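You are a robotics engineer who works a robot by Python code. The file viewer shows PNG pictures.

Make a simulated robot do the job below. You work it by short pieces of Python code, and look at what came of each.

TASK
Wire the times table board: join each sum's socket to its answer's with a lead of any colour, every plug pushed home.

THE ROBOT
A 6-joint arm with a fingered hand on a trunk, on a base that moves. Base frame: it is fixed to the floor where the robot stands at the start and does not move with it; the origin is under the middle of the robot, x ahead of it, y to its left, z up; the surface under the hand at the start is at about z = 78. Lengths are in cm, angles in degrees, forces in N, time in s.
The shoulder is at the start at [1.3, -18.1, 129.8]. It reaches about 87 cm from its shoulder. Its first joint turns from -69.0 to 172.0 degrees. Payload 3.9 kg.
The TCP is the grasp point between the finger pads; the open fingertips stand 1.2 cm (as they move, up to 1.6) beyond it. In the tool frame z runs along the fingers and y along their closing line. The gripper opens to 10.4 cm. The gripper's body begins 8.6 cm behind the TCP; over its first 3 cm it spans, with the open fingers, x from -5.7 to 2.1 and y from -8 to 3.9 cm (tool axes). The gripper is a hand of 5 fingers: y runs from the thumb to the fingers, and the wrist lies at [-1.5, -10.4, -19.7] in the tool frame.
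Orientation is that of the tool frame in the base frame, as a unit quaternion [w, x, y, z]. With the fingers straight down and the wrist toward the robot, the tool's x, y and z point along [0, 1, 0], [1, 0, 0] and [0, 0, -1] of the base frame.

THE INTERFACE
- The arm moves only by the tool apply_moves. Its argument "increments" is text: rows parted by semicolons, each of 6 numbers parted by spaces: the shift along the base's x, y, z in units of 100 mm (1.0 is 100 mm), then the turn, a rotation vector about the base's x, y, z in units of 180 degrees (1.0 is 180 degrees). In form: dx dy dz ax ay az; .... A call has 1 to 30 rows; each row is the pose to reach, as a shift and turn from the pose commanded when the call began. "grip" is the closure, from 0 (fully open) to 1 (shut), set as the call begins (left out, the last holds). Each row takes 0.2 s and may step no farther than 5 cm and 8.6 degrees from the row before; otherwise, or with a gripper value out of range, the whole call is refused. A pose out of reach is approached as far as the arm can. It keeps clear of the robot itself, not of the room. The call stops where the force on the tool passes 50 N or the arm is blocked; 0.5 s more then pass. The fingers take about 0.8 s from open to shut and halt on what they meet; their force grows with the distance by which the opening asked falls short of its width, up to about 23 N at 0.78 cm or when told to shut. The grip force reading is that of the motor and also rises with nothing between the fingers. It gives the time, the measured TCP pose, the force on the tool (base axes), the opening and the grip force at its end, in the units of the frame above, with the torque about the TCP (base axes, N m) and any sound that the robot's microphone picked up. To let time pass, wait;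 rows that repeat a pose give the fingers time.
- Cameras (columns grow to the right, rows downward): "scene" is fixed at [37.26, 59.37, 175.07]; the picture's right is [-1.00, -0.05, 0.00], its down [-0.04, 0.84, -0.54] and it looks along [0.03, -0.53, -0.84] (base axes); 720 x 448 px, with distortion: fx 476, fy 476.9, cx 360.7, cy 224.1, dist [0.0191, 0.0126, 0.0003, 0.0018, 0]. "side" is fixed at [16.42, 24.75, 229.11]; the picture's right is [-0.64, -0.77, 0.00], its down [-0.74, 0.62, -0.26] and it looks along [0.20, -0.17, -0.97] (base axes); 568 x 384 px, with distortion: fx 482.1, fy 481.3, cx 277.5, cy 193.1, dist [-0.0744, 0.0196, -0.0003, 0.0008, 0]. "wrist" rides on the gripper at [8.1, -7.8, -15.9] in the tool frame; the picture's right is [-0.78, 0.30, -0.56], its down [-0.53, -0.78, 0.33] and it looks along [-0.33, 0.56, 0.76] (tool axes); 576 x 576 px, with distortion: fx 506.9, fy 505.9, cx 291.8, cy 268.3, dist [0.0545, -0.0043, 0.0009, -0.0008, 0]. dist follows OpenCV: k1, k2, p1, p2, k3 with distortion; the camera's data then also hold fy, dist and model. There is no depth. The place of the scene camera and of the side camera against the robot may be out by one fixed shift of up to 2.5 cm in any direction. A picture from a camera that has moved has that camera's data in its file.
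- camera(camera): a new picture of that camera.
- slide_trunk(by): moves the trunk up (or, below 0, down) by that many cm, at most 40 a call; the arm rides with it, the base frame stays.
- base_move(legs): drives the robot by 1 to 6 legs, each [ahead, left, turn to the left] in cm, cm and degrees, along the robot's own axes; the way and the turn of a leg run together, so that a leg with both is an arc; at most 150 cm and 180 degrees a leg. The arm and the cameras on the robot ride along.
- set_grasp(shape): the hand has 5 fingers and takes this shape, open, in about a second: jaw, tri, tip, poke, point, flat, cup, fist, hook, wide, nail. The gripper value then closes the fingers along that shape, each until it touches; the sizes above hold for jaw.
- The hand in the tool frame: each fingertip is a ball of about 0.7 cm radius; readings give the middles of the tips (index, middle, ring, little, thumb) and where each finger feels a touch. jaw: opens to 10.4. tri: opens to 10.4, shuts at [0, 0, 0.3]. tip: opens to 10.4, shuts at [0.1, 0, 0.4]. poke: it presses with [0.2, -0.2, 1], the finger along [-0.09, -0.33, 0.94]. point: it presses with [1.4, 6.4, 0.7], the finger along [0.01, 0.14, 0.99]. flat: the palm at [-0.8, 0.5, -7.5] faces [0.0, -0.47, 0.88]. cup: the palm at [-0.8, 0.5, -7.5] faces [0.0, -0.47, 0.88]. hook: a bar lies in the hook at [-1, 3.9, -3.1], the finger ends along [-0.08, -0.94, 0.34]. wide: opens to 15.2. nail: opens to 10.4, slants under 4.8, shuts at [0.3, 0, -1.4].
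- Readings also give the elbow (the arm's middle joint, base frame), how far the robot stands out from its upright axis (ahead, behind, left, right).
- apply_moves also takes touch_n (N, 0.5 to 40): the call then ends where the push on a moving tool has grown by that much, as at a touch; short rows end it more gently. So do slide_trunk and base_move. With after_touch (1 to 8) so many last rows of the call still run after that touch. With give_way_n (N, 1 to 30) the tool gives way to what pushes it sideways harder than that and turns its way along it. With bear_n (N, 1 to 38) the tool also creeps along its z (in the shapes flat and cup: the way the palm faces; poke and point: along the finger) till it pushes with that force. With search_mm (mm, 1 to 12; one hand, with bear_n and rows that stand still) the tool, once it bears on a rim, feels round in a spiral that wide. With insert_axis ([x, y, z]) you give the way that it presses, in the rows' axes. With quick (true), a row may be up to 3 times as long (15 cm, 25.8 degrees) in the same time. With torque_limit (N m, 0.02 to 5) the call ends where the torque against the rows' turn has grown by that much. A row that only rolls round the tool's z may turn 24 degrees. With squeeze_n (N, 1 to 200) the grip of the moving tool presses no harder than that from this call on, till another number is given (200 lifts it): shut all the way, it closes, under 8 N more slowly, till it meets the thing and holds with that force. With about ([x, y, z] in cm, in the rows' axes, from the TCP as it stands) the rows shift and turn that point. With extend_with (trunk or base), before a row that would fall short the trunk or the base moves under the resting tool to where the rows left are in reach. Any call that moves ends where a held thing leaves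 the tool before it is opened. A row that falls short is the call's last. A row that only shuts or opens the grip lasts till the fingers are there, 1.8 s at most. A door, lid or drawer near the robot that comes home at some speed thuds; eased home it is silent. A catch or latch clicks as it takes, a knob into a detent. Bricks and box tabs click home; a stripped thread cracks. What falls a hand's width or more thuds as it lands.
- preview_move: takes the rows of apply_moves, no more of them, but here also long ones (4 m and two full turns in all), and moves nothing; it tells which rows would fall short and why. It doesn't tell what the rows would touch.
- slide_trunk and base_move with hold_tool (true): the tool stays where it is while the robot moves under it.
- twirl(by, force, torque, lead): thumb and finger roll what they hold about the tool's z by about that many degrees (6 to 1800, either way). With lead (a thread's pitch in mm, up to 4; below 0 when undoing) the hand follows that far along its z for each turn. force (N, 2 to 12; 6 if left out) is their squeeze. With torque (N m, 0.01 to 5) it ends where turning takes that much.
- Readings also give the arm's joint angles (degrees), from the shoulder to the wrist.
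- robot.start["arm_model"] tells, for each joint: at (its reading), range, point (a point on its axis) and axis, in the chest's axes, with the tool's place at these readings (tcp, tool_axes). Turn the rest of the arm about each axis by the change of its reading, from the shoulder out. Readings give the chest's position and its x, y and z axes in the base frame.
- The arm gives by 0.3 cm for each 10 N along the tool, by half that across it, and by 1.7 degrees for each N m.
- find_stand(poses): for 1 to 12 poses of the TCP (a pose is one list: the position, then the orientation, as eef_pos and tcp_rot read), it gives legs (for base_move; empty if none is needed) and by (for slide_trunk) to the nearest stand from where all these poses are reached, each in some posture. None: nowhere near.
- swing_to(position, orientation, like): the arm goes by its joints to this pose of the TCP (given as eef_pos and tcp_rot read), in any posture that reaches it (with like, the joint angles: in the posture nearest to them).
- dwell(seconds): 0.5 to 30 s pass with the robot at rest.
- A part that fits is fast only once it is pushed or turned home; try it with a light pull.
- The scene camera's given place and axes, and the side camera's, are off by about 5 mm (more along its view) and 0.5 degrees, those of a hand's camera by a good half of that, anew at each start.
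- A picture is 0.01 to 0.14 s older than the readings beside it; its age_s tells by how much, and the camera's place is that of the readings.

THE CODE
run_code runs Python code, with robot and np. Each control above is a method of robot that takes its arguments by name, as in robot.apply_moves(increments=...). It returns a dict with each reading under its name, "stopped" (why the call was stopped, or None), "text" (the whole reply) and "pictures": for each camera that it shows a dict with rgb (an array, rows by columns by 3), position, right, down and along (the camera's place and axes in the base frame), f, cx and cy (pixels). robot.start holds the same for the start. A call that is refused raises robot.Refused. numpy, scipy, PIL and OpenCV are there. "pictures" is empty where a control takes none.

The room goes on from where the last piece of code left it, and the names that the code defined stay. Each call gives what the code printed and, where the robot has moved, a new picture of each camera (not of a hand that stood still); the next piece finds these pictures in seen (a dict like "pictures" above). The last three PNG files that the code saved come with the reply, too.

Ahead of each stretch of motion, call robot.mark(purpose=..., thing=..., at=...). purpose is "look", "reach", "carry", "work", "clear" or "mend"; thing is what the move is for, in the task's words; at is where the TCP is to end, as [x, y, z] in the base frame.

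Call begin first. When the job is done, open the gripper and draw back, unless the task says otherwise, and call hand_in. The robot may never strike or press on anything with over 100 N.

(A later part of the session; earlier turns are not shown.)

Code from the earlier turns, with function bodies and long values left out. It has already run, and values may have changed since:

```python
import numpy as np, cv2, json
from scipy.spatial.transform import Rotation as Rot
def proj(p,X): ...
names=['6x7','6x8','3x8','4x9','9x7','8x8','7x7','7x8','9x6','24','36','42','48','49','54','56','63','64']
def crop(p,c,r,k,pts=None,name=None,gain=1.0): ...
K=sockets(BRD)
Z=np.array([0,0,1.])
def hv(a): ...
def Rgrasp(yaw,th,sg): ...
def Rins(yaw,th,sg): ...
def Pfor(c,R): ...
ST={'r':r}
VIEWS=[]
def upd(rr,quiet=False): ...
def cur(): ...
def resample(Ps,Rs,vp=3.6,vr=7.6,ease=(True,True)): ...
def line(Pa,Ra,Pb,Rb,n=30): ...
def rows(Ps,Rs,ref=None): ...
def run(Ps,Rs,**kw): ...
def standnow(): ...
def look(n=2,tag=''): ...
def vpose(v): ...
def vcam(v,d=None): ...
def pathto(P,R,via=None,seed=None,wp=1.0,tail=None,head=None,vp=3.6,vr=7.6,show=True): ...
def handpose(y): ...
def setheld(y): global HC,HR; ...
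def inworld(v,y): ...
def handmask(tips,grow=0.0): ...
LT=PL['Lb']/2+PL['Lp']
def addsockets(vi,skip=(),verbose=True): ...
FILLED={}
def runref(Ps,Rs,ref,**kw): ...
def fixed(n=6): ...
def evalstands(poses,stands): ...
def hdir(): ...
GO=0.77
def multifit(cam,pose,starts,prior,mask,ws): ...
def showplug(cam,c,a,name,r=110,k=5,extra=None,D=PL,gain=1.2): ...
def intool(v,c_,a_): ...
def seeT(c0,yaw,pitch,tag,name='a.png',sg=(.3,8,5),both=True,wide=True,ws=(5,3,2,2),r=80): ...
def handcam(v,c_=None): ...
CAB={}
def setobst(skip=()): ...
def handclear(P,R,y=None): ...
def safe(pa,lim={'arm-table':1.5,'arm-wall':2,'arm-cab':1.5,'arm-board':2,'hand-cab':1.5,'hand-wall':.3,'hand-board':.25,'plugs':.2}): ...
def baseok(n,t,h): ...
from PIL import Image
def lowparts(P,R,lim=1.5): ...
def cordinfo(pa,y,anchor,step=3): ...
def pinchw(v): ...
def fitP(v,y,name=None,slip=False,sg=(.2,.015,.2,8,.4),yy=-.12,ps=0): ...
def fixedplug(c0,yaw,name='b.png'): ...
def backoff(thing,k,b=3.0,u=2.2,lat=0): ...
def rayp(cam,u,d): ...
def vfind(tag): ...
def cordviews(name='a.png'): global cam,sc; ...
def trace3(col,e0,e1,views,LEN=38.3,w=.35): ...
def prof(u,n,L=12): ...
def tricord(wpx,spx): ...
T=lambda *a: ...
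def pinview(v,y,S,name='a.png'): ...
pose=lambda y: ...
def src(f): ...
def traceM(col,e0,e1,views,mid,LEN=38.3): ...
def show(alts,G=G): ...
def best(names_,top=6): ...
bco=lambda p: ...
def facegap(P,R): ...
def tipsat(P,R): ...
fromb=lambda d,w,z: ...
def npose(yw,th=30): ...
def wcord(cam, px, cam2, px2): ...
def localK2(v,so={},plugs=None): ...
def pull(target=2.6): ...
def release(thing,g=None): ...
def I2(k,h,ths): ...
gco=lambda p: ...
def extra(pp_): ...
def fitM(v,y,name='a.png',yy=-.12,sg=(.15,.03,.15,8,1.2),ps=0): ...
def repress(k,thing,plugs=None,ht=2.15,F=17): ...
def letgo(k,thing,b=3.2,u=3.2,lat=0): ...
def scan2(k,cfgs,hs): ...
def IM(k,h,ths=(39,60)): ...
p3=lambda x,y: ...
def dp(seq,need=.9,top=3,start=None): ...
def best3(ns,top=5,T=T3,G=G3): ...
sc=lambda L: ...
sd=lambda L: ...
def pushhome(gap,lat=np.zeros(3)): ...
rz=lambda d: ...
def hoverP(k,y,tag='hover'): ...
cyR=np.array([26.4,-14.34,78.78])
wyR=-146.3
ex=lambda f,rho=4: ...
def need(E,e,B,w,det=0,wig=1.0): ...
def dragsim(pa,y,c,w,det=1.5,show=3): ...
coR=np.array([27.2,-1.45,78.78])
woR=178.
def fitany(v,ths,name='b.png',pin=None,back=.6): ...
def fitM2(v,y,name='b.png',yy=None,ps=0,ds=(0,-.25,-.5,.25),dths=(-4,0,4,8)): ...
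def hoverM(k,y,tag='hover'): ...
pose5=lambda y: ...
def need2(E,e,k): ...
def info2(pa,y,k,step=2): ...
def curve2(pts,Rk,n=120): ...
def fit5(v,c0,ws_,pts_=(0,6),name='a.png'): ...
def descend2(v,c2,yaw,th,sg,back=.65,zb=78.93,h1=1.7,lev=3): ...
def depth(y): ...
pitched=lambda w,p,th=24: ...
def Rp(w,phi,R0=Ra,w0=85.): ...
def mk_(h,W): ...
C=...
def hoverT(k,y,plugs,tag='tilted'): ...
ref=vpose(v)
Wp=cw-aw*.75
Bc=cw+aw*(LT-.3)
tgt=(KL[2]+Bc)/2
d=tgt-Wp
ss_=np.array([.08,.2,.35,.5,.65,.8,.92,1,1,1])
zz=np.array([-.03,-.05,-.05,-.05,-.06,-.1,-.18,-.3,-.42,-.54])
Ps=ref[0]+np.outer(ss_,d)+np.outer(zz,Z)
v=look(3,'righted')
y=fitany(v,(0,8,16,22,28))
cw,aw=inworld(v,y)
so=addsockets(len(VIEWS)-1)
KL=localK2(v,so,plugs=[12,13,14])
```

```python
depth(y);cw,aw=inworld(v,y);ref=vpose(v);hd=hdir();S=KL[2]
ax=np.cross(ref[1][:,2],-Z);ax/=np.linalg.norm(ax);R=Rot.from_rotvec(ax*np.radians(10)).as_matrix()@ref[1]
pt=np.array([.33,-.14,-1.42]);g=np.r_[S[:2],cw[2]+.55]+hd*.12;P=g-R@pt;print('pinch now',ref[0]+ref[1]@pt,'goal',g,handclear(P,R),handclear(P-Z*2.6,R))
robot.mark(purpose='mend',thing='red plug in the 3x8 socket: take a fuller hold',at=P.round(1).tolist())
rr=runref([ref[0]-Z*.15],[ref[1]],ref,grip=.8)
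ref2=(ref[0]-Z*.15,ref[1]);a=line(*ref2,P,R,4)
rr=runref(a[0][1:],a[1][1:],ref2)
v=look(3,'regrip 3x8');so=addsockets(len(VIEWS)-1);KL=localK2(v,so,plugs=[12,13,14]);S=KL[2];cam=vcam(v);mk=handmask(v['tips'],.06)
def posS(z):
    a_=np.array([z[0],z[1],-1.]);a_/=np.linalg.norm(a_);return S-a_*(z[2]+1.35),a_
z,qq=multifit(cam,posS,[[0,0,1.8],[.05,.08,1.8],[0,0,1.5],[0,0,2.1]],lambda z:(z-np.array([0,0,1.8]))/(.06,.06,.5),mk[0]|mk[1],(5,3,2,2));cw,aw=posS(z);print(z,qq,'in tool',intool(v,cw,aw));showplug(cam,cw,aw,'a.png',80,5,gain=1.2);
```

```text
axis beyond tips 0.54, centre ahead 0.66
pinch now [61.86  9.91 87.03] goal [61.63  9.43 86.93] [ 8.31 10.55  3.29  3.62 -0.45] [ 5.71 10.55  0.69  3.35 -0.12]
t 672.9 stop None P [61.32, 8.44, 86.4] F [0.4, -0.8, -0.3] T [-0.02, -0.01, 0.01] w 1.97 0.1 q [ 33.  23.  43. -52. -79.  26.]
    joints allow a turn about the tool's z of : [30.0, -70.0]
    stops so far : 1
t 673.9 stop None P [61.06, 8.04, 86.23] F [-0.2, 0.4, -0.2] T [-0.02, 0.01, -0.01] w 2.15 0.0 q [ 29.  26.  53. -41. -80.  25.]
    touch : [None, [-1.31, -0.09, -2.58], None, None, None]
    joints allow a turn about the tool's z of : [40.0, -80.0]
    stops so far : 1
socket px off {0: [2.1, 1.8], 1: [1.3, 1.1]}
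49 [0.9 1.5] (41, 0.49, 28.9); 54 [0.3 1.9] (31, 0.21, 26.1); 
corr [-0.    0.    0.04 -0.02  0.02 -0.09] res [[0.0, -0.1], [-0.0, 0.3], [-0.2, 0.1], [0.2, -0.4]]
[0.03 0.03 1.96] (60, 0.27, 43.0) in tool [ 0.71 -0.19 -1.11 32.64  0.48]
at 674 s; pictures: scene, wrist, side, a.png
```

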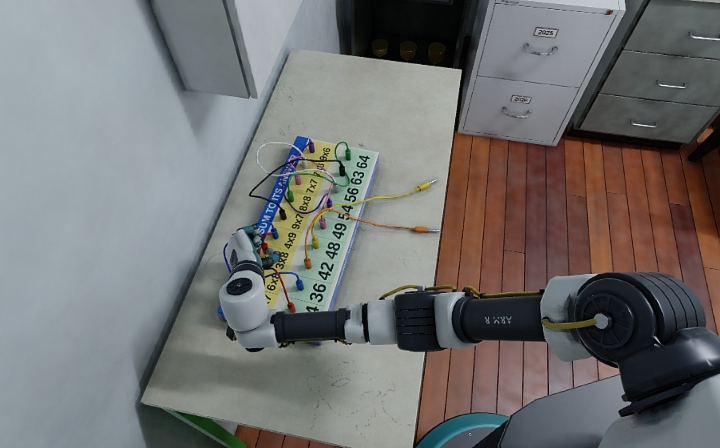

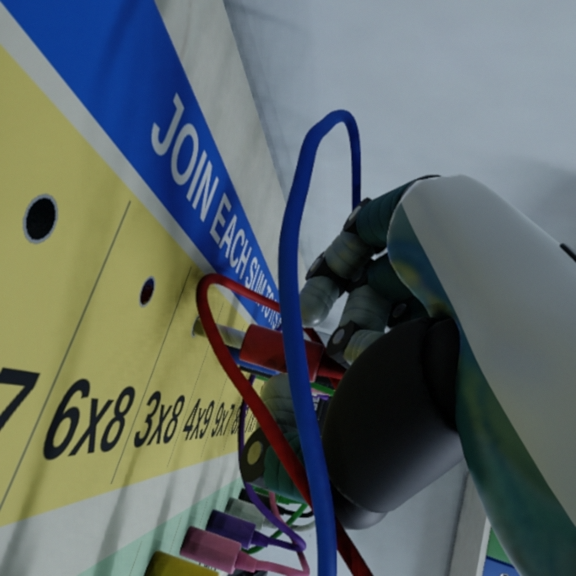

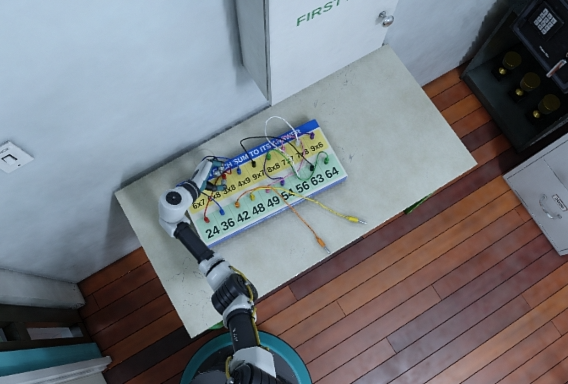

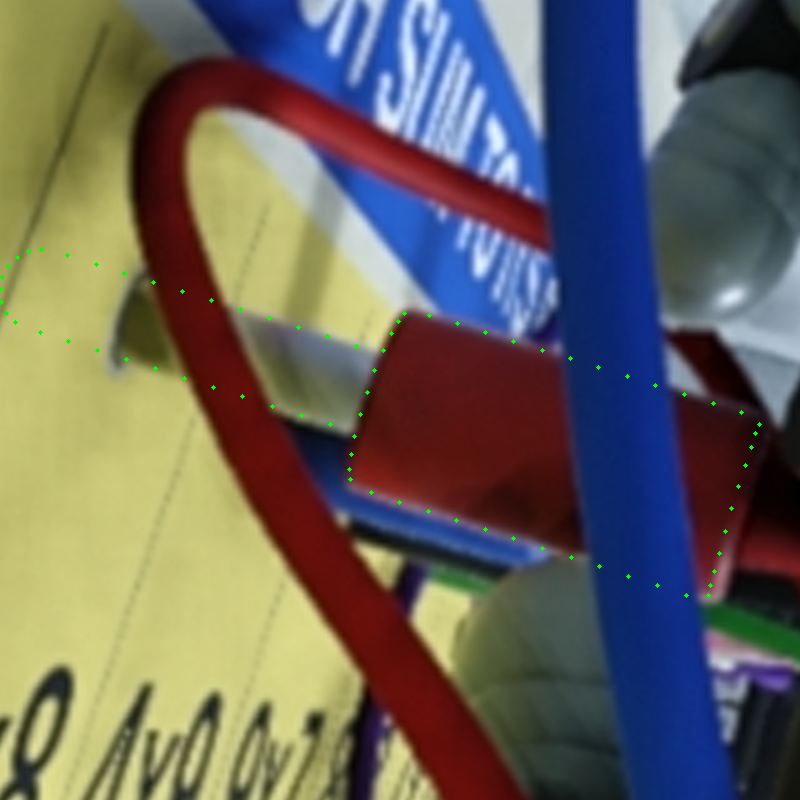

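```python
Pa,Ra=cur();robot.mark(purpose='work',thing='red plug into the 3x8 socket: push home',at=(Pa-Z*2).round(1).tolist())
rr=upd(robot.apply_moves(increments=rows([Pa],[Ra]),grip=1.0,squeeze_n=20));print(rr['fingertips'][0],rr['fingertips'][4])
if rr['grip_width']>.45:
    ok=pushhome(1.96,np.array([.06,.06,0]));print(ok)
```

```text
t 675.5 stop None P [61.03, 8.02, 86.25] F [0.2, 0.3, 0.6] T [0.01, -0.02, -0.03] w 0.7 19.9 q [ 29.  26.  53. -41. -80.  25.]
    mean force : [0.45, 0.35, 0.05]
    touch : [[0.56, 0.43, -1.32], None, None, None, [0.26, -0.84, -1.38]]
    joints allow a turn about the tool's z of : [40.0, -80.0]
    stops so far : 1
[0.34, 0.9, -1.42] [0.31, -1.28, -1.46]
t 678.7 stop None P [61.12, 8.19, 84.53] F [-5.1, 4.4, 15.0] T [0.11, -0.11, 0.09] w 0.76 20.2 q [ 30.  25.  48. -42. -77.  28.]
    touch : [[0.49, 0.45, -1.22], None, None, None, [0.18, -0.79, -1.41]]
    joints allow a turn about the tool's z of : [30.0, -80.0]
    stops so far : 1
t 679.5 stop None P [61.1, 8.24, 84.13] F [-3.9, 4.2, 13.5] T [0.12, -0.13, 0.07] w 0.76 20.7 q [ 30.  25.  47. -43. -76.  29.]
    touch : [[0.38, 0.51, -1.14], None, None, None, [0.22, -0.76, -1.41]]
    joints allow a turn about the tool's z of : [30.0, -80.0]
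    heard : snap
    stops so far : 1
t 680.2 stop None P [61.08, 8.13, 84.03] F [-5.8, 3.6, 17.8] T [0.14, -0.16, 0.1] w 0.76 20.5 q [ 31.  25.  45. -43. -76.  29.]
    touch : [[0.5, 0.55, -1.22], None, None, None, [0.16, -0.77, -1.33]]
    joints allow a turn about the tool's z of : [30.0, -70.0]
    stops so far : 1
pushed 2.22 heard [None, 'snap', None] tips z [84.56 84.83]
True
at 680 s; pictures: scene, wrist, side
```

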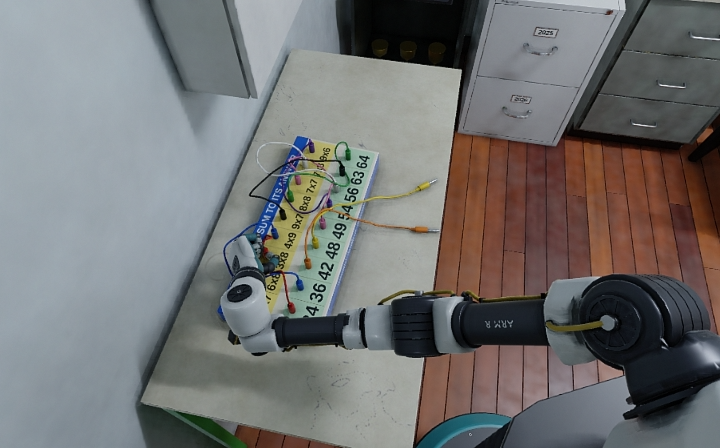

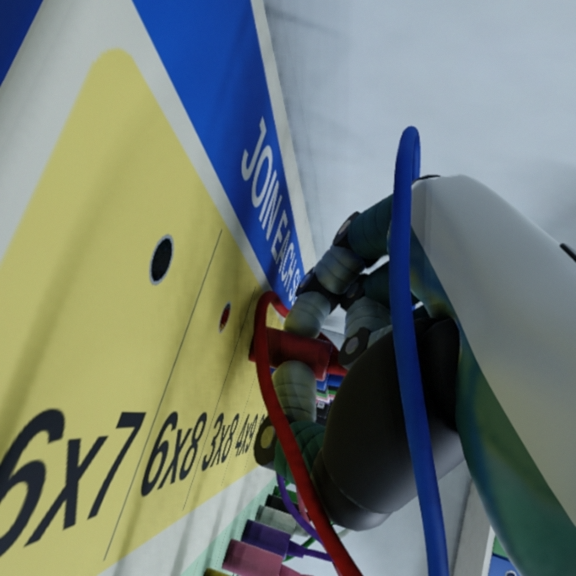

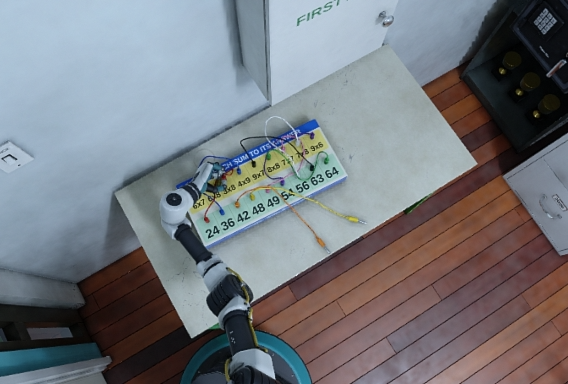

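```python
FILLED[2]='red';setheld(None)
v=letgo(2,'red plug in the 3x8 socket',2.2,5.2)
sc_,sd_=fixed(6)
ims=[crop(c_,proj(c_,np.array([58,10,86.])),80,6,gain=1.2)[0] for c_ in(sc_,sd_)];Image.fromarray(np.hstack(ims)).save('b.png')
```

```text
t 680.8 stop None P [61.34, 8.26, 83.94] F [2.4, 1.8, 0.3] T [-0.07, 0.03, -0.01] w 1.95 0.0 q [ 31.  25.  46. -42. -77.  28.]
    touch : [None, [-1.36, -0.04, -2.66], None, None, None]
    joints allow a turn about the tool's z of : [30.0, -70.0]
    stops so far : 1
t 682.2 stop None P [62.31, 10.1, 89.02] F [-0.3, -0.6, 0.1] T [0.0, 0.0, 0.01] w 2.44 0.1 q [ 33.  24.  54. -42. -84.  22.]
    joints allow a turn about the tool's z of : [40.0, -80.0]
    stops so far : 1
socket px off {1: [2.7, -1.3]}
49 [ 1.9 -0.4] (41, 0.25, 35.0); 
corr [ 0.06  0.    0.06 -0.05  0.01 -0.  ] res [[-0.0, 0.1], [-0.1, -0.1]]
3x8 gap [ 0.03 -0.    0.  ] (43, 0.3, 29.7)
at 682 s; pictures: scene, wrist, side, a.png, b.png
```

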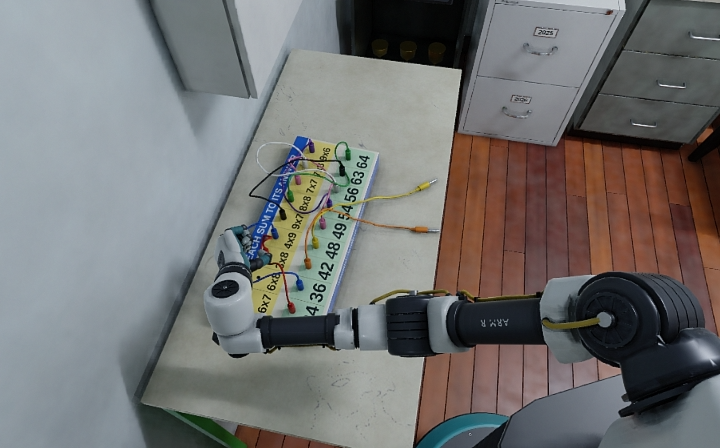

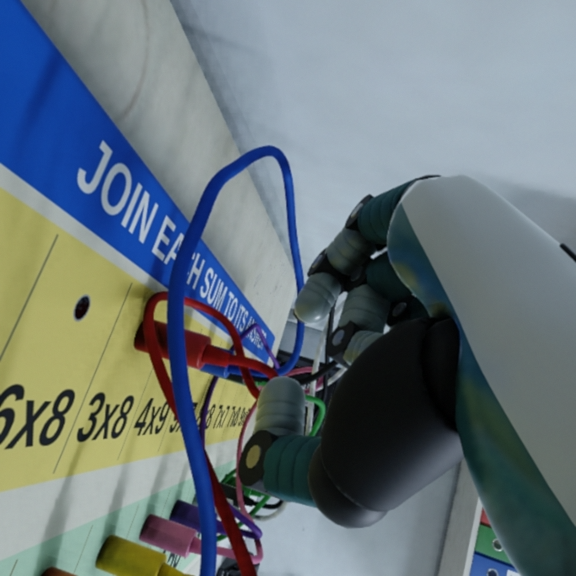

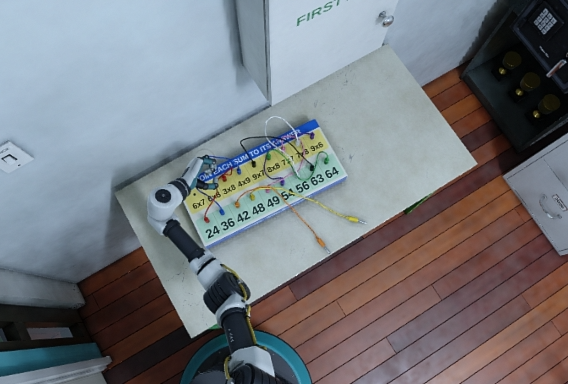

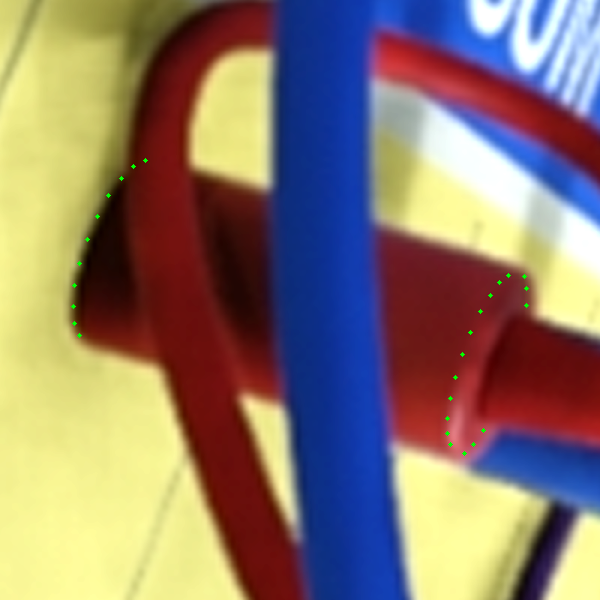

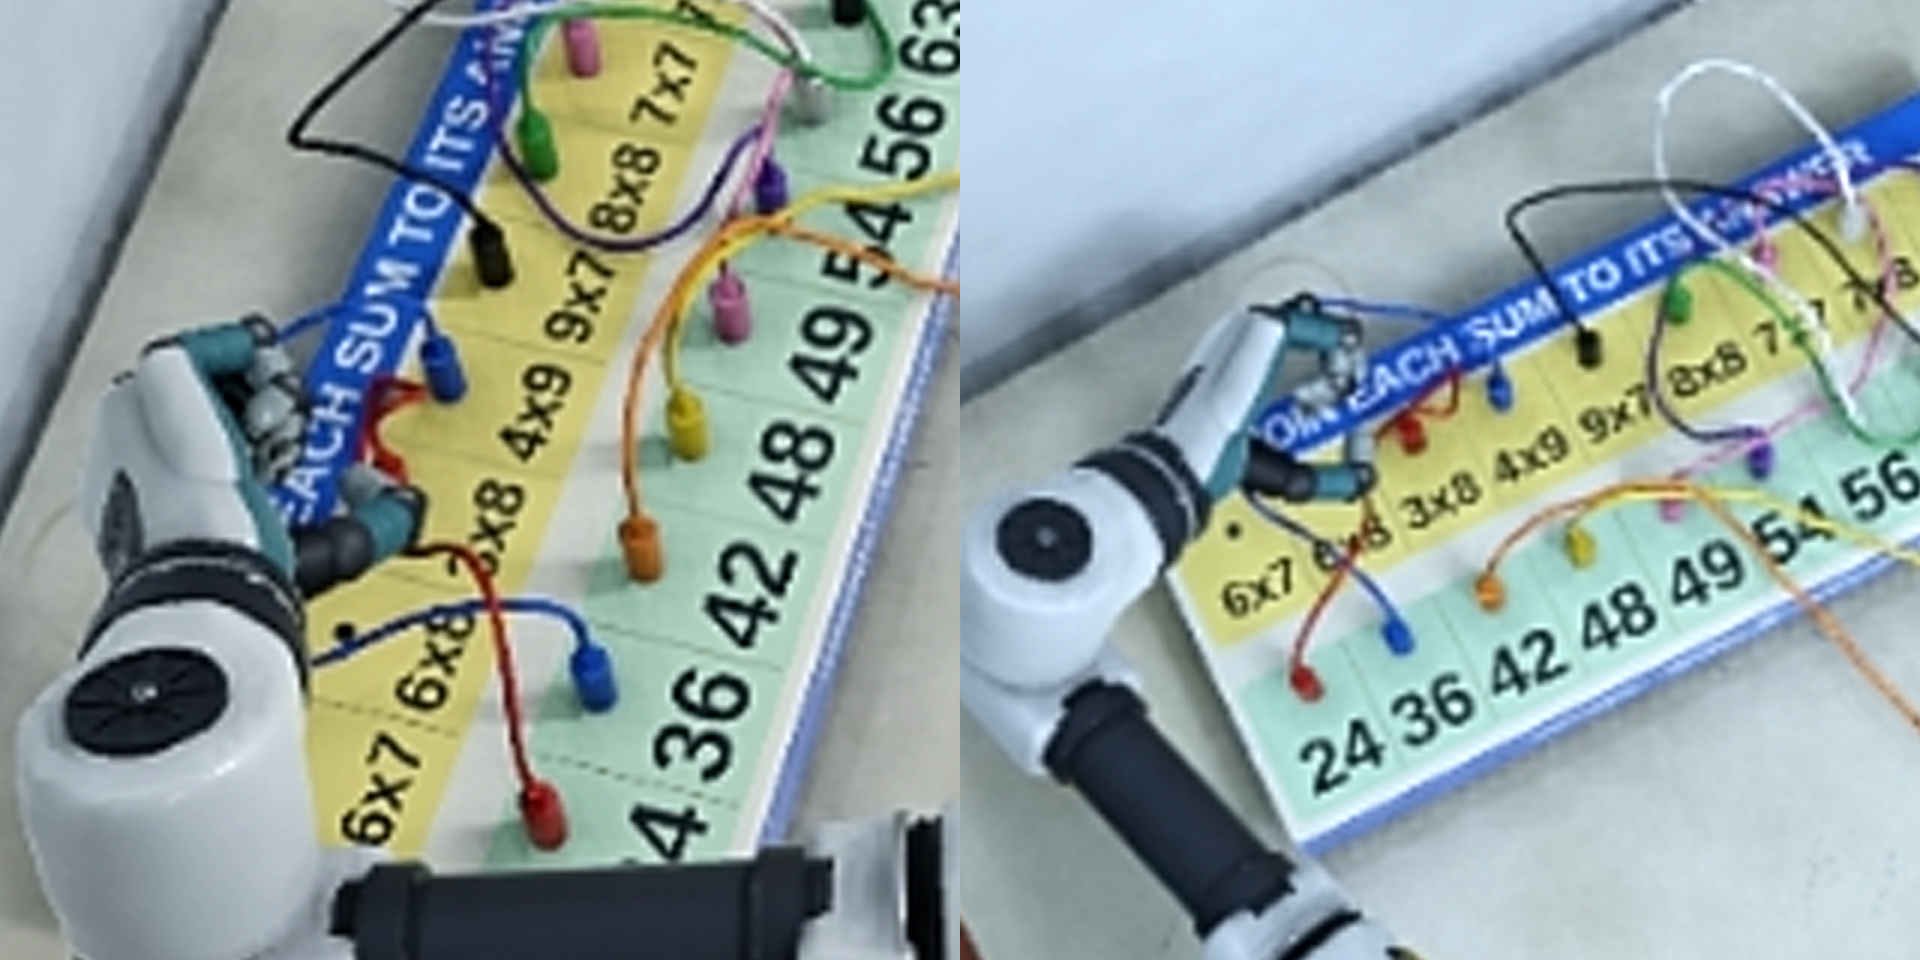

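```python
CAB.pop('red',None);setobst()
hs=range(-110,-19,10)
cf=[(-1,34,4.0),(-1,42,4.0),(-1,42,2.2),(-1,52,2.2),(-1,60,2.2),(-1,70,2.2)]
print('6x7 empty');scan2(1,cf,hs);scan2(0,cf,hs)
FILLED[0]='x';setobst();print('6x7 filled');scan2(1,cf,hs);FILLED.pop(0)
FILLED[1]='x';setobst();print('6x8 filled');scan2(0,cf,hs);FILLED.pop(1);setobst()
SS=[tuple(standnow())]+[(-6.3,54.5,18,z) for z in(-8,-2)]+[(-6,t,h,z) for t in(58,61) for h in(0,10,20) for z in(-8,-3) if baseok(-6,t,h)]
print(SS)
for h in(-45,-55,-65,-75,-85):
    ps=[]
    for th,u in((40,6),(40,4),(60,2.2)):R=Rins(h,th,-1);ps.append((Pfor(K[1]+Z*u,R),R))
    s1,q1=evalstands(ps,SS);print(h,s1.min(0).round(1),q1[0,0].round(),q1[2,0].round())
for n in('yellow','orange'):print(n,CAB[n][::3].round(1).tolist())
```

```text
6x7 empty
6x8 M 34 -110:1.3 -100:1.3 -90:1.3 -80:1.3 -70:1.3 -60:1.3 -50:0.5 -40:0.4 -30:0.4 -20:-0.4
6x8 M 42 -110:2.0 -100:2.0 -90:2.0 -80:2.0 -70:2.0 -60:2.0 -50:1.5 -40:1.6 -30:1.3 -20:0.8
6x8 M 42 -110:0.2 -100:0.2 -90:0.2 -80:0.2 -70:0.2 -60:0.2 -50:0.2 -40:0.1 -30:0.2 -20:-0.8
6x8 M 52 -110:1.1 -100:1.1 -90:1.1 -80:1.1 -70:1.1 -60:1.1 -50:1.1 -40:1.1 -30:0.8 -20:0.4
6x8 M 60 -110:1.5 -100:1.5 -90:1.5 -80:1.5 -70:1.5 -60:1.5 -50:1.5 -40:1.3 -30:0.8 -20:0.4
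6x8 M 70 -110:1.5 -100:1.5 -90:1.5 -80:1.5 -70:1.5 -60:1.5 -50:1.5 -40:1.3 -30:0.8 -20:0.4
6x7 M 34 -110:1.4 -100:1.4 -90:1.3 -80:1.3 -70:1.3 -60:1.3 -50:1.3 -40:1.3 -30:0.4 -20:-0.4
6x7 M 42 -110:2.2 -100:2.1 -90:2.0 -80:2.0 -70:2.0 -60:2.0 -50:2.0 -40:2.0 -30:1.3 -20:0.8
6x7 M 42 -110:0.6 -100:0.5 -90:0.3 -80:0.2 -70:0.2 -60:0.2 -50:0.2 -40:0.2 -30:0.2 -20:-0.8
6x7 M 52 -110:1.2 -100:1.2 -90:1.2 -80:1.1 -70:1.1 -60:1.1 -50:1.1 -40:1.1 -30:1.1 -20:0.6
6x7 M 60 -110:1.5 -100:1.5 -90:1.5 -80:1.5 -70:1.5 -60:1.5 -50:1.5 -40:1.5 -30:1.5 -20:1.5
6x7 M 70 -110:1.5 -100:1.5 -90:1.5 -80:1.5 -70:1.5 -60:1.5 -50:1.5 -40:1.5 -30:1.5 -20:1.5
6x7 filled
6x8 M 34 -110:-1.2 -100:-1.1 -90:-0.5 -80:0.3 -70:1.2 -60:1.2 -50:0.5 -40:0.4 -30:0.4 -20:-0.4
6x8 M 42 -110:-0.8 -100:-1.0 -90:-0.2 -80:0.6 -70:1.4 -60:1.6 -50:1.3 -40:0.9 -30:0.5 -20:0.4
6x8 M 42 -110:-1.0 -100:-1.3 -90:-0.5 -80:0.2 -70:0.1 -60:0.2 -50:-0.4 -40:-0.4 -30:-0.3 -20:-0.8
6x8 M 52 -110:-1.1 -100:-1.3 -90:-0.5 -80:0.3 -70:0.9 -60:0.7 -50:0.2 -40:-0.0 -30:-0.2 -20:-0.4
6x8 M 60 -110:-0.9 -100:-0.9 -90:-0.2 -80:0.5 -70:1.3 -60:1.2 -50:0.6 -40:0.3 -30:-0.1 -20:-0.3
6x8 M 70 -110:-0.6 -100:-0.3 -90:0.1 -80:0.8 -70:1.5 -60:1.5 -50:1.1 -40:0.6 -30:0.1 -20:-0.2
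6x8 filled
6x7 M 34 -110:1.4 -100:1.4 -90:1.3 -80:1.3 -70:1.3 -60:1.3 -50:1.3 -40:1.3 -30:0.4 -20:-0.4
6x7 M 42 -110:2.2 -100:2.1 -90:2.0 -80:2.0 -70:2.0 -60:2.0 -50:2.0 -40:1.9 -30:1.3 -20:0.8
6x7 M 42 -110:0.6 -100:0.5 -90:0.3 -80:0.2 -70:0.2 -60:0.2 -50:0.2 -40:0.2 -30:0.2 -20:-0.8
6x7 M 52 -110:1.2 -100:1.2 -90:1.2 -80:1.1 -70:1.1 -60:1.1 -50:1.1 -40:1.1 -30:0.8 -20:0.4
6x7 M 60 -110:1.5 -100:1.5 -90:1.5 -80:1.5 -70:1.5 -60:1.5 -50:1.5 -40:1.3 -30:0.8 -20:0.4
6x7 M 70 -110:1.5 -100:1.5 -90:1.5 -80:1.5 -70:1.5 -60:1.5 -50:1.5 -40:1.3 -30:0.8 -20:0.4
[(np.float64(-6.5584193579791625), np.float64(54.494993673959485), np.float64(18.2), np.float64(-5.059999999999988)), (-6.3, 54.5, 18, -8), (-6.3, 54.5, 18, -2), (-6, 58, 0, -8), (-6, 58, 0, -3), (-6, 58, 10, -8), (-6, 58, 10, -3), (-6, 58, 20, -8), (-6, 58, 20, -3), (-6, 61, 0, -8), (-6, 61, 0, -3), (-6, 61, 10, -8), (-6, 61, 10, -3), (-6, 61, 20, -8), (-6, 61, 20, -3)]
-45 [ 1.7  2.1  1.   0.6 -9.   2.1  1.3  2.1  1.3  0.4 -9.   2.4  1.5  2.2  1.3] [ 28.  20.  58. -41. -95. 159.] [ 36.  22.  47. -27. -97. 148.]
-55 [ 0.3  1.1 -9.  -9.  -9.   1.1 -9.   1.3  0.1 -9.  -9.   1.3 -9.   1.3  0.3] [ 37.  19.  45. -42. -99. 167.] [ 45.  21.  33. -28. -98. 157.]
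-65 [-9.  -9.  -9.  -9.  -9.  -9.  -9.  -9.  -9.  -9.  -9.  -9.  -9.   0.1 -9. ] [0. 0. 0. 0. 0. 0.] [0. 0. 0. 0. 0. 0.]
-75 [-9. -9. -9. -9. -9. -9. -9. -9. -9. -9. -9. -9. -9. -9. -9.] [0. 0. 0. 0. 0. 0.] [0. 0. 0. 0. 0. 0.]
-85 [-9. -9. -9. -9. -9. -9. -9. -9. -9. -9. -9. -9. -9. -9. -9.] [0. 0. 0. 0. 0. 0.] [0. 0. 0. 0. 0. 0.]
yellow [[51.2, 6.6, 85.8], [51.3, 5.9, 88.1], [51.2, 4.3, 89.6], [50.2, 2.3, 90.1], [48.4, 0.4, 89.5], [46.4, -1.4, 88.2], [44.9, -2.8, 86.6], [43.5, -4.1, 85.0], [41.9, -5.6, 83.6], [40.1, -7.2, 82.3], [38.1, -8.5, 81.1], [35.9, -9.4, 79.9], [33.7, -10.3, 78.9], [31.3, -11.4, 78.6], [29.0, -12.7, 78.7]]
orange [[52.3, 11.6, 85.8], [52.4, 11.0, 88.2], [52.3, 9.2, 90.1], [51.8, 6.8, 91.0], [50.9, 4.2, 91.1], [49.5, 2.0, 90.2], [47.9, 0.7, 88.8], [46.1, -0.0, 87.0], [44.2, -0.4, 85.1], [42.2, -0.7, 83.3], [40.2, -1.0, 81.7], [38.0, -1.3, 80.3], [35.6, -1.6, 79.3], [33.0, -1.7, 78.9], [30.3, -1.6, 78.8]]
at 682 s; pictures: none, as the robot has not moved
```

```python
SS=[tuple(standnow())]+[(n,t,h,z) for n in(-8,-6.3) for t in(54.5,57,59,61) for h in(4,8,12,18) for z in(-8,-6.5,-5,-3.5) if baseok(n,t,h)]
PO={}
for th in(34,40):
    R=Rgrasp(woR,th,-1);PO['o%d'%th]=[(Pfor(coR+Z*u,R),R) for u in(.15,4)]
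    R=Rgrasp(wyR,th,-1);PO['y%d'%th]=[(Pfor(cyR+Z*u,R),R) for u in(.15,4)]
for k,h in((0,-42),(0,-48),(1,-48),(1,-54)):
    PO['%s%d'%(names[k],h)]=[(Pfor(K[k]+Z*u,Rins(h,th,-1)),Rins(h,th,-1)) for th,u in((38,9),(38,4),(66,2.2))]
TT={n:evalstands(p,SS)[0].min(0) for n,p in PO.items()}
tot=np.min([np.maximum(TT['o34'],TT['o40']),np.maximum(TT['y34'],TT['y40']),np.maximum(TT['6x7-42'],TT['6x7-48']),TT['6x8-48']],0)
print(' '*24,' '.join('%7s'%n for n in TT))
for i in [0]+list(np.argsort(-tot)[:12]):print('%-24s'%str(np.round(SS[i],1).tolist()),' '.join('%7.1f'%TT[n][i] for n in TT))
```

```text
o34     y34     o40     y40  6x7-42  6x7-48  6x8-48  6x8-54
[-6.6, 54.5, 18.2, -5.1]    -9.0    -9.0    -9.0    -9.0     1.4     0.6     1.0     0.2
[-6.3, 61.0, 12.0, -3.5]     0.9    -9.0     1.8     0.1     1.4     0.3     0.4    -9.0
[-6.6, 54.5, 18.2, -5.1]    -9.0    -9.0    -9.0    -9.0     1.4     0.6     1.0     0.2
[-8.0, 54.5, 4.0, -6.5]     -9.0    -9.0    -9.0     1.5    -9.0    -9.0    -9.0    -9.0
[-8.0, 54.5, 4.0, -8.0]     -9.0    -9.0    -9.0     0.7    -9.0    -9.0    -9.0    -9.0
[-8.0, 54.5, 4.0, -3.5]      0.5     1.8     0.2     2.4    -9.0    -9.0    -9.0    -9.0
[-8.0, 54.5, 8.0, -8.0]      0.1    -9.0    -9.0    -9.0     0.2    -9.0    -9.0    -9.0
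[-8.0, 54.5, 8.0, -6.5]      0.1    -9.0    -9.0    -9.0    -9.0    -9.0    -9.0    -9.0
[-8.0, 54.5, 4.0, -5.0]      0.1     1.2    -9.0     2.0    -9.0    -9.0    -9.0    -9.0
[-8.0, 54.5, 8.0, -3.5]      0.6     0.0     0.0     1.5    -9.0    -9.0    -9.0    -9.0
[-8.0, 54.5, 12.0, -8.0]    -9.0    -9.0     0.2    -9.0     1.7    -9.0     1.0    -9.0
[-8.0, 54.5, 12.0, -6.5]     0.2    -9.0     0.1    -9.0     1.4    -9.0     0.0    -9.0
[-8.0, 54.5, 12.0, -5.0]     1.2    -9.0     0.1    -9.0     0.6    -9.0    -9.0    -9.0
at 682 s; pictures: none, as the robot has not moved
```

```python
s0=tuple(standnow()[:3]);zs=(-9,-7,-5,-3,-1,1,3,5);SS=[s0+(z,) for z in zs];print(zs)
for n,p in PO.items():print(n,evalstands(p,SS)[0].min(0).round(1))
for n in('o40','y40'):
    s1,q1=evalstands(PO[n][:1],[s0+(2,)]);print(n,q1[0,0].round(),handclear(*PO[n][0]).round(1))
print(fixedplug(coR,woR),fixedplug(cyR,wyR))
for th in(30,34,38,42):
    R=Rgrasp(woR,th,-1);P=Pfor(np.r_[coR[:2],78.93]-hv(woR)*.6,R);print(th,handclear(P,R).round(1),lowparts(P,R,.8))
    R=Rgrasp(wyR,th,-1);P=Pfor(np.r_[cyR[:2],78.93]-hv(wyR)*.6,R);print(th,handclear(P,R).round(1))
```

```text
(-9, -7, -5, -3, -1, 1, 3, 5)
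o34 [-9.  -9.  -9.  -9.   0.5  1.7  2.4  3. ]
y34 [-9.  -9.  -9.  -9.  -9.  -9.   1.5  2.1]
o40 [-9.  -9.  -9.   0.4  1.6  2.   2.1  2.4]
y40 [-9.  -9.  -9.  -9.  -9.   1.3  2.1  2.5]
6x7-42 [ 1.5  1.7  1.4  0.9  0.3 -9.  -9.  -9. ]
6x7-48 [ 1.3  1.1  0.6  0.  -9.  -9.  -9.  -9. ]
6x8-48 [ 1.5  1.5  1.   0.5 -9.  -9.  -9.  -9. ]
6x8-54 [ 1.2  0.7  0.2 -9.  -9.  -9.  -9.  -9. ]
o40 [-20.  45.  73.  18. -99.  89.] [ 0.2 31.7  0.7  4.2  2.6]
y40 [-37.  52.  66.   7. -60.  77.] [ 0.2 39.6  5.4 11.9  2.6]
scene [27.21 -1.4  78.78] 178.1 (70, 0.27, 59.0)
side [27.31 -1.45 78.78] 178.4 (71, 0.27, 58.2)
scene [ 26.33 -14.26  78.78] -145.9 (79, 0.25, 67.1)
side [ 26.39 -14.28  78.78] -146.0 (71, 0.26, 57.4)
[(array([27.21, -1.4 , 78.78]), np.float64(178.0831462640207)), (array([27.31, -1.45, 78.78]), np.float64(178.36742055965337))] [(array([ 26.33, -14.26,  78.78]), np.float64(-145.8839757111846)), (array([ 26.39, -14.28,  78.78]), np.float64(-146.0056146977149))]
30 [ 0.2 32.5  3.5  5.7  2.3] [([27.7, -3.6], 0.18, 0.7), ([27.8, 0.4], 0.2, 0.7), ([27.8, -5.0], 0.41, 0.8), ([28.3, 2.6], 0.79, 0.8)]
30 [ 0.2 40.3  6.1 12.7  2.3]
34 [ 0.2 31.9  2.4  4.8  2.3] [([27.7, -3.6], 0.18, 0.7), ([27.8, 0.4], 0.2, 0.7), ([27.8, -5.0], 0.4, 0.8), ([28.4, 2.6], 0.76, 0.8)]
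34 [ 0.2 39.8  5.8 12.2  2.3]
38 [ 0.2 31.3  1.3  4.   2.2] [([27.7, -3.6], 0.18, 0.7), ([27.8, 0.4], 0.2, 0.7), ([27.8, -5.0], 0.39, 0.8), ([28.4, 2.6], 0.73, 0.8)]
38 [ 0.2 39.4  5.4 11.6  2.2]
42 [ 0.2 30.8  0.1  3.4  2.1] [([27.7, -3.6], 0.19, 0.7), ([27.8, 0.4], 0.2, 0.7), ([27.9, -5.0], 0.38, 0.8), ([28.5, 2.6], 0.7, 0.8)]
42 [ 0.2 39.   4.7 11.2  2.1]
at 682 s; pictures: none, as the robot has not moved
```

```python
robot.mark(purpose='reach',thing='orange lead (loose plug)',at=(cur()[0]+Z*7.5).round(1).tolist())
rr=upd(robot.slide_trunk(by=7.5));print(standnow())
coR=np.array([27.25,-1.42,78.78]);woR=178.2
CAB['red']=C.copy();setobst()
R1=Rgrasp(woR,36,-1);P1=Pfor(np.r_[coR[:2],78.93]-hv(woR)*.6+Z*3,R1)
pa=pathto(P1,R1,via=[(50,9,101),(34,2,94)],tail=Z*2.5,seed=[-20,45,73,18,-99,89],vp=3.8);ok=safe(pa)
for p,R in list(zip(*pa))[::3]:print(p.round(1),handclear(p,R).round(1))
```

```text
t 683.8 stop None P [62.31, 10.1, 96.37] F [0.4, -0.1, 0.4] T [-0.01, 0.0, 0.02] w 2.44 0.0 q [ 33.  24.  50. -43. -82.  23.]
    stops so far : 1
[-6.56 54.49 18.2   2.68]
q0 [ 34.  24.  49. -43. -81.  23.] q1 [-34.  59.  90.  34. -99. 103.]
arm-table 15.1, arm-wall 14.0, arm-cab 24.0, arm-board 12.0, hand-table 5.7, hand-wall 9.5, hand-cab 18.7, hand-board 7.3, self 6.8, plugs 6.0, joint 5.5, -j6 81.5, elbow 48.6, det 11.0
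[[62.3, 10.1, 96.4], [57.4, 9.5, 99.0], [52.0, 8.8, 100.5], [46.9, 7.3, 99.7], [42.4, 5.2, 97.5], [38.0, 2.8, 94.4], [33.7, 0.6, 91.0], [30.0, -0.8, 87.4]]
17 rows; preview: every row is in reach
[61.2  9.9 97. ] [18.9 10.6 13.9 10.5  6.3]
[ 52.4   8.9 100.4] [22.2 19.5 17.1 13.6  9.3]
[42.9  5.4 97.8] [19.5 28.5 14.5 12.9  8.8]
[35.   1.1 92. ] [13.9 31.9 10.5 10.9  8.6]
[29.3 -1.  86.5] [ 8.6 31.5  8.8  8.1  6.2]
[26.9 -1.5 81.8] [ 4.1 31.6  5.7  5.9  4.3]
at 684 s; pictures: scene, wrist, side
```

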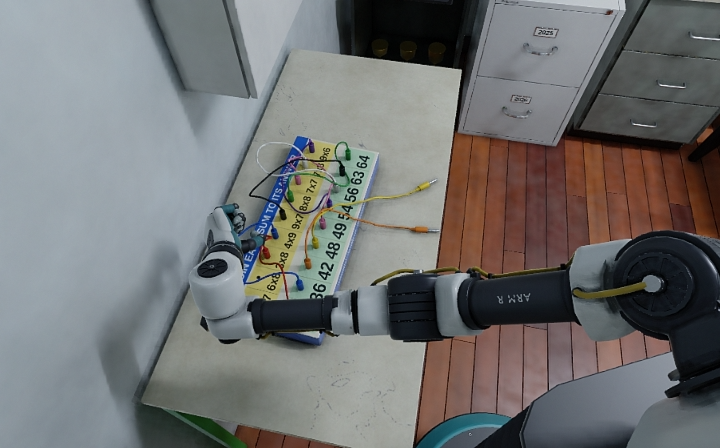

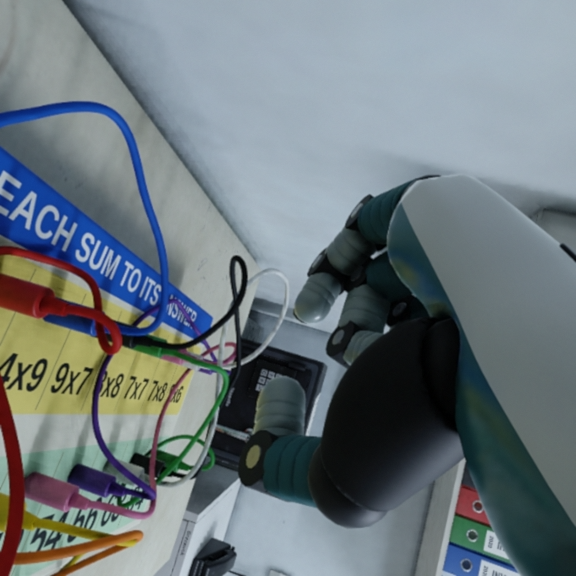

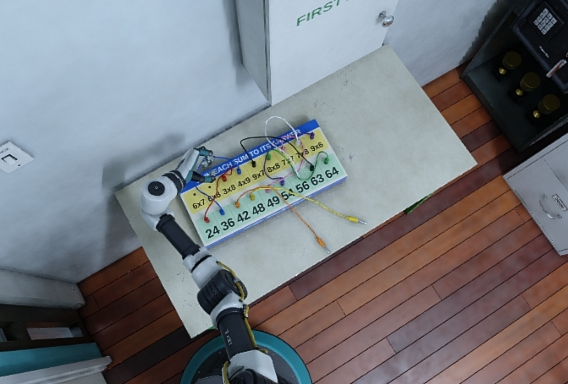

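```python
pa=pathto(P1,R1,via=[(50,9,100),(34,2,93)],tail=Z*2.5,seed=[-20,45,73,18,-99,89],vp=3.4,vr=7,show=False)
if safe(pa):
    robot.mark(purpose='reach',thing='orange lead (loose plug)',at=P1.round(1).tolist())
    rr=run(*pa,grip=GO)
    c2,a2,yT=seeT(coR,woR,0,'orange R',sg=(.4,8,3))
    sc_,sd_=fixed(6)
    ims=[crop(c_,proj(c_,np.array([60,15,86.])),50,9,gain=1.2)[0] for c_ in(sc_,sd_)];Image.fromarray(np.hstack(ims)).save('b.png')
```

```text
18 rows; preview: every row is in reach
t 688.6 stop None P [26.73, -1.48, 81.07] F [0.3, -0.5, 0.5] T [0.03, 0.0, -0.01] w 2.44 0.2 q [ -29.   53.   85.   27. -100.   99.]
    joints allow a turn about the tool's z of : [30.0, -30.0]
    stops so far : 1
orange R plug [27.35 -1.48 78.8 ] yaw 178.2 pitch -1.1 (61, 0.35, 45.6) in tool [  1.84   0.03   1.62 145.22  -0.19]
at 689 s; pictures: scene, wrist, side, a.png, b.png
```

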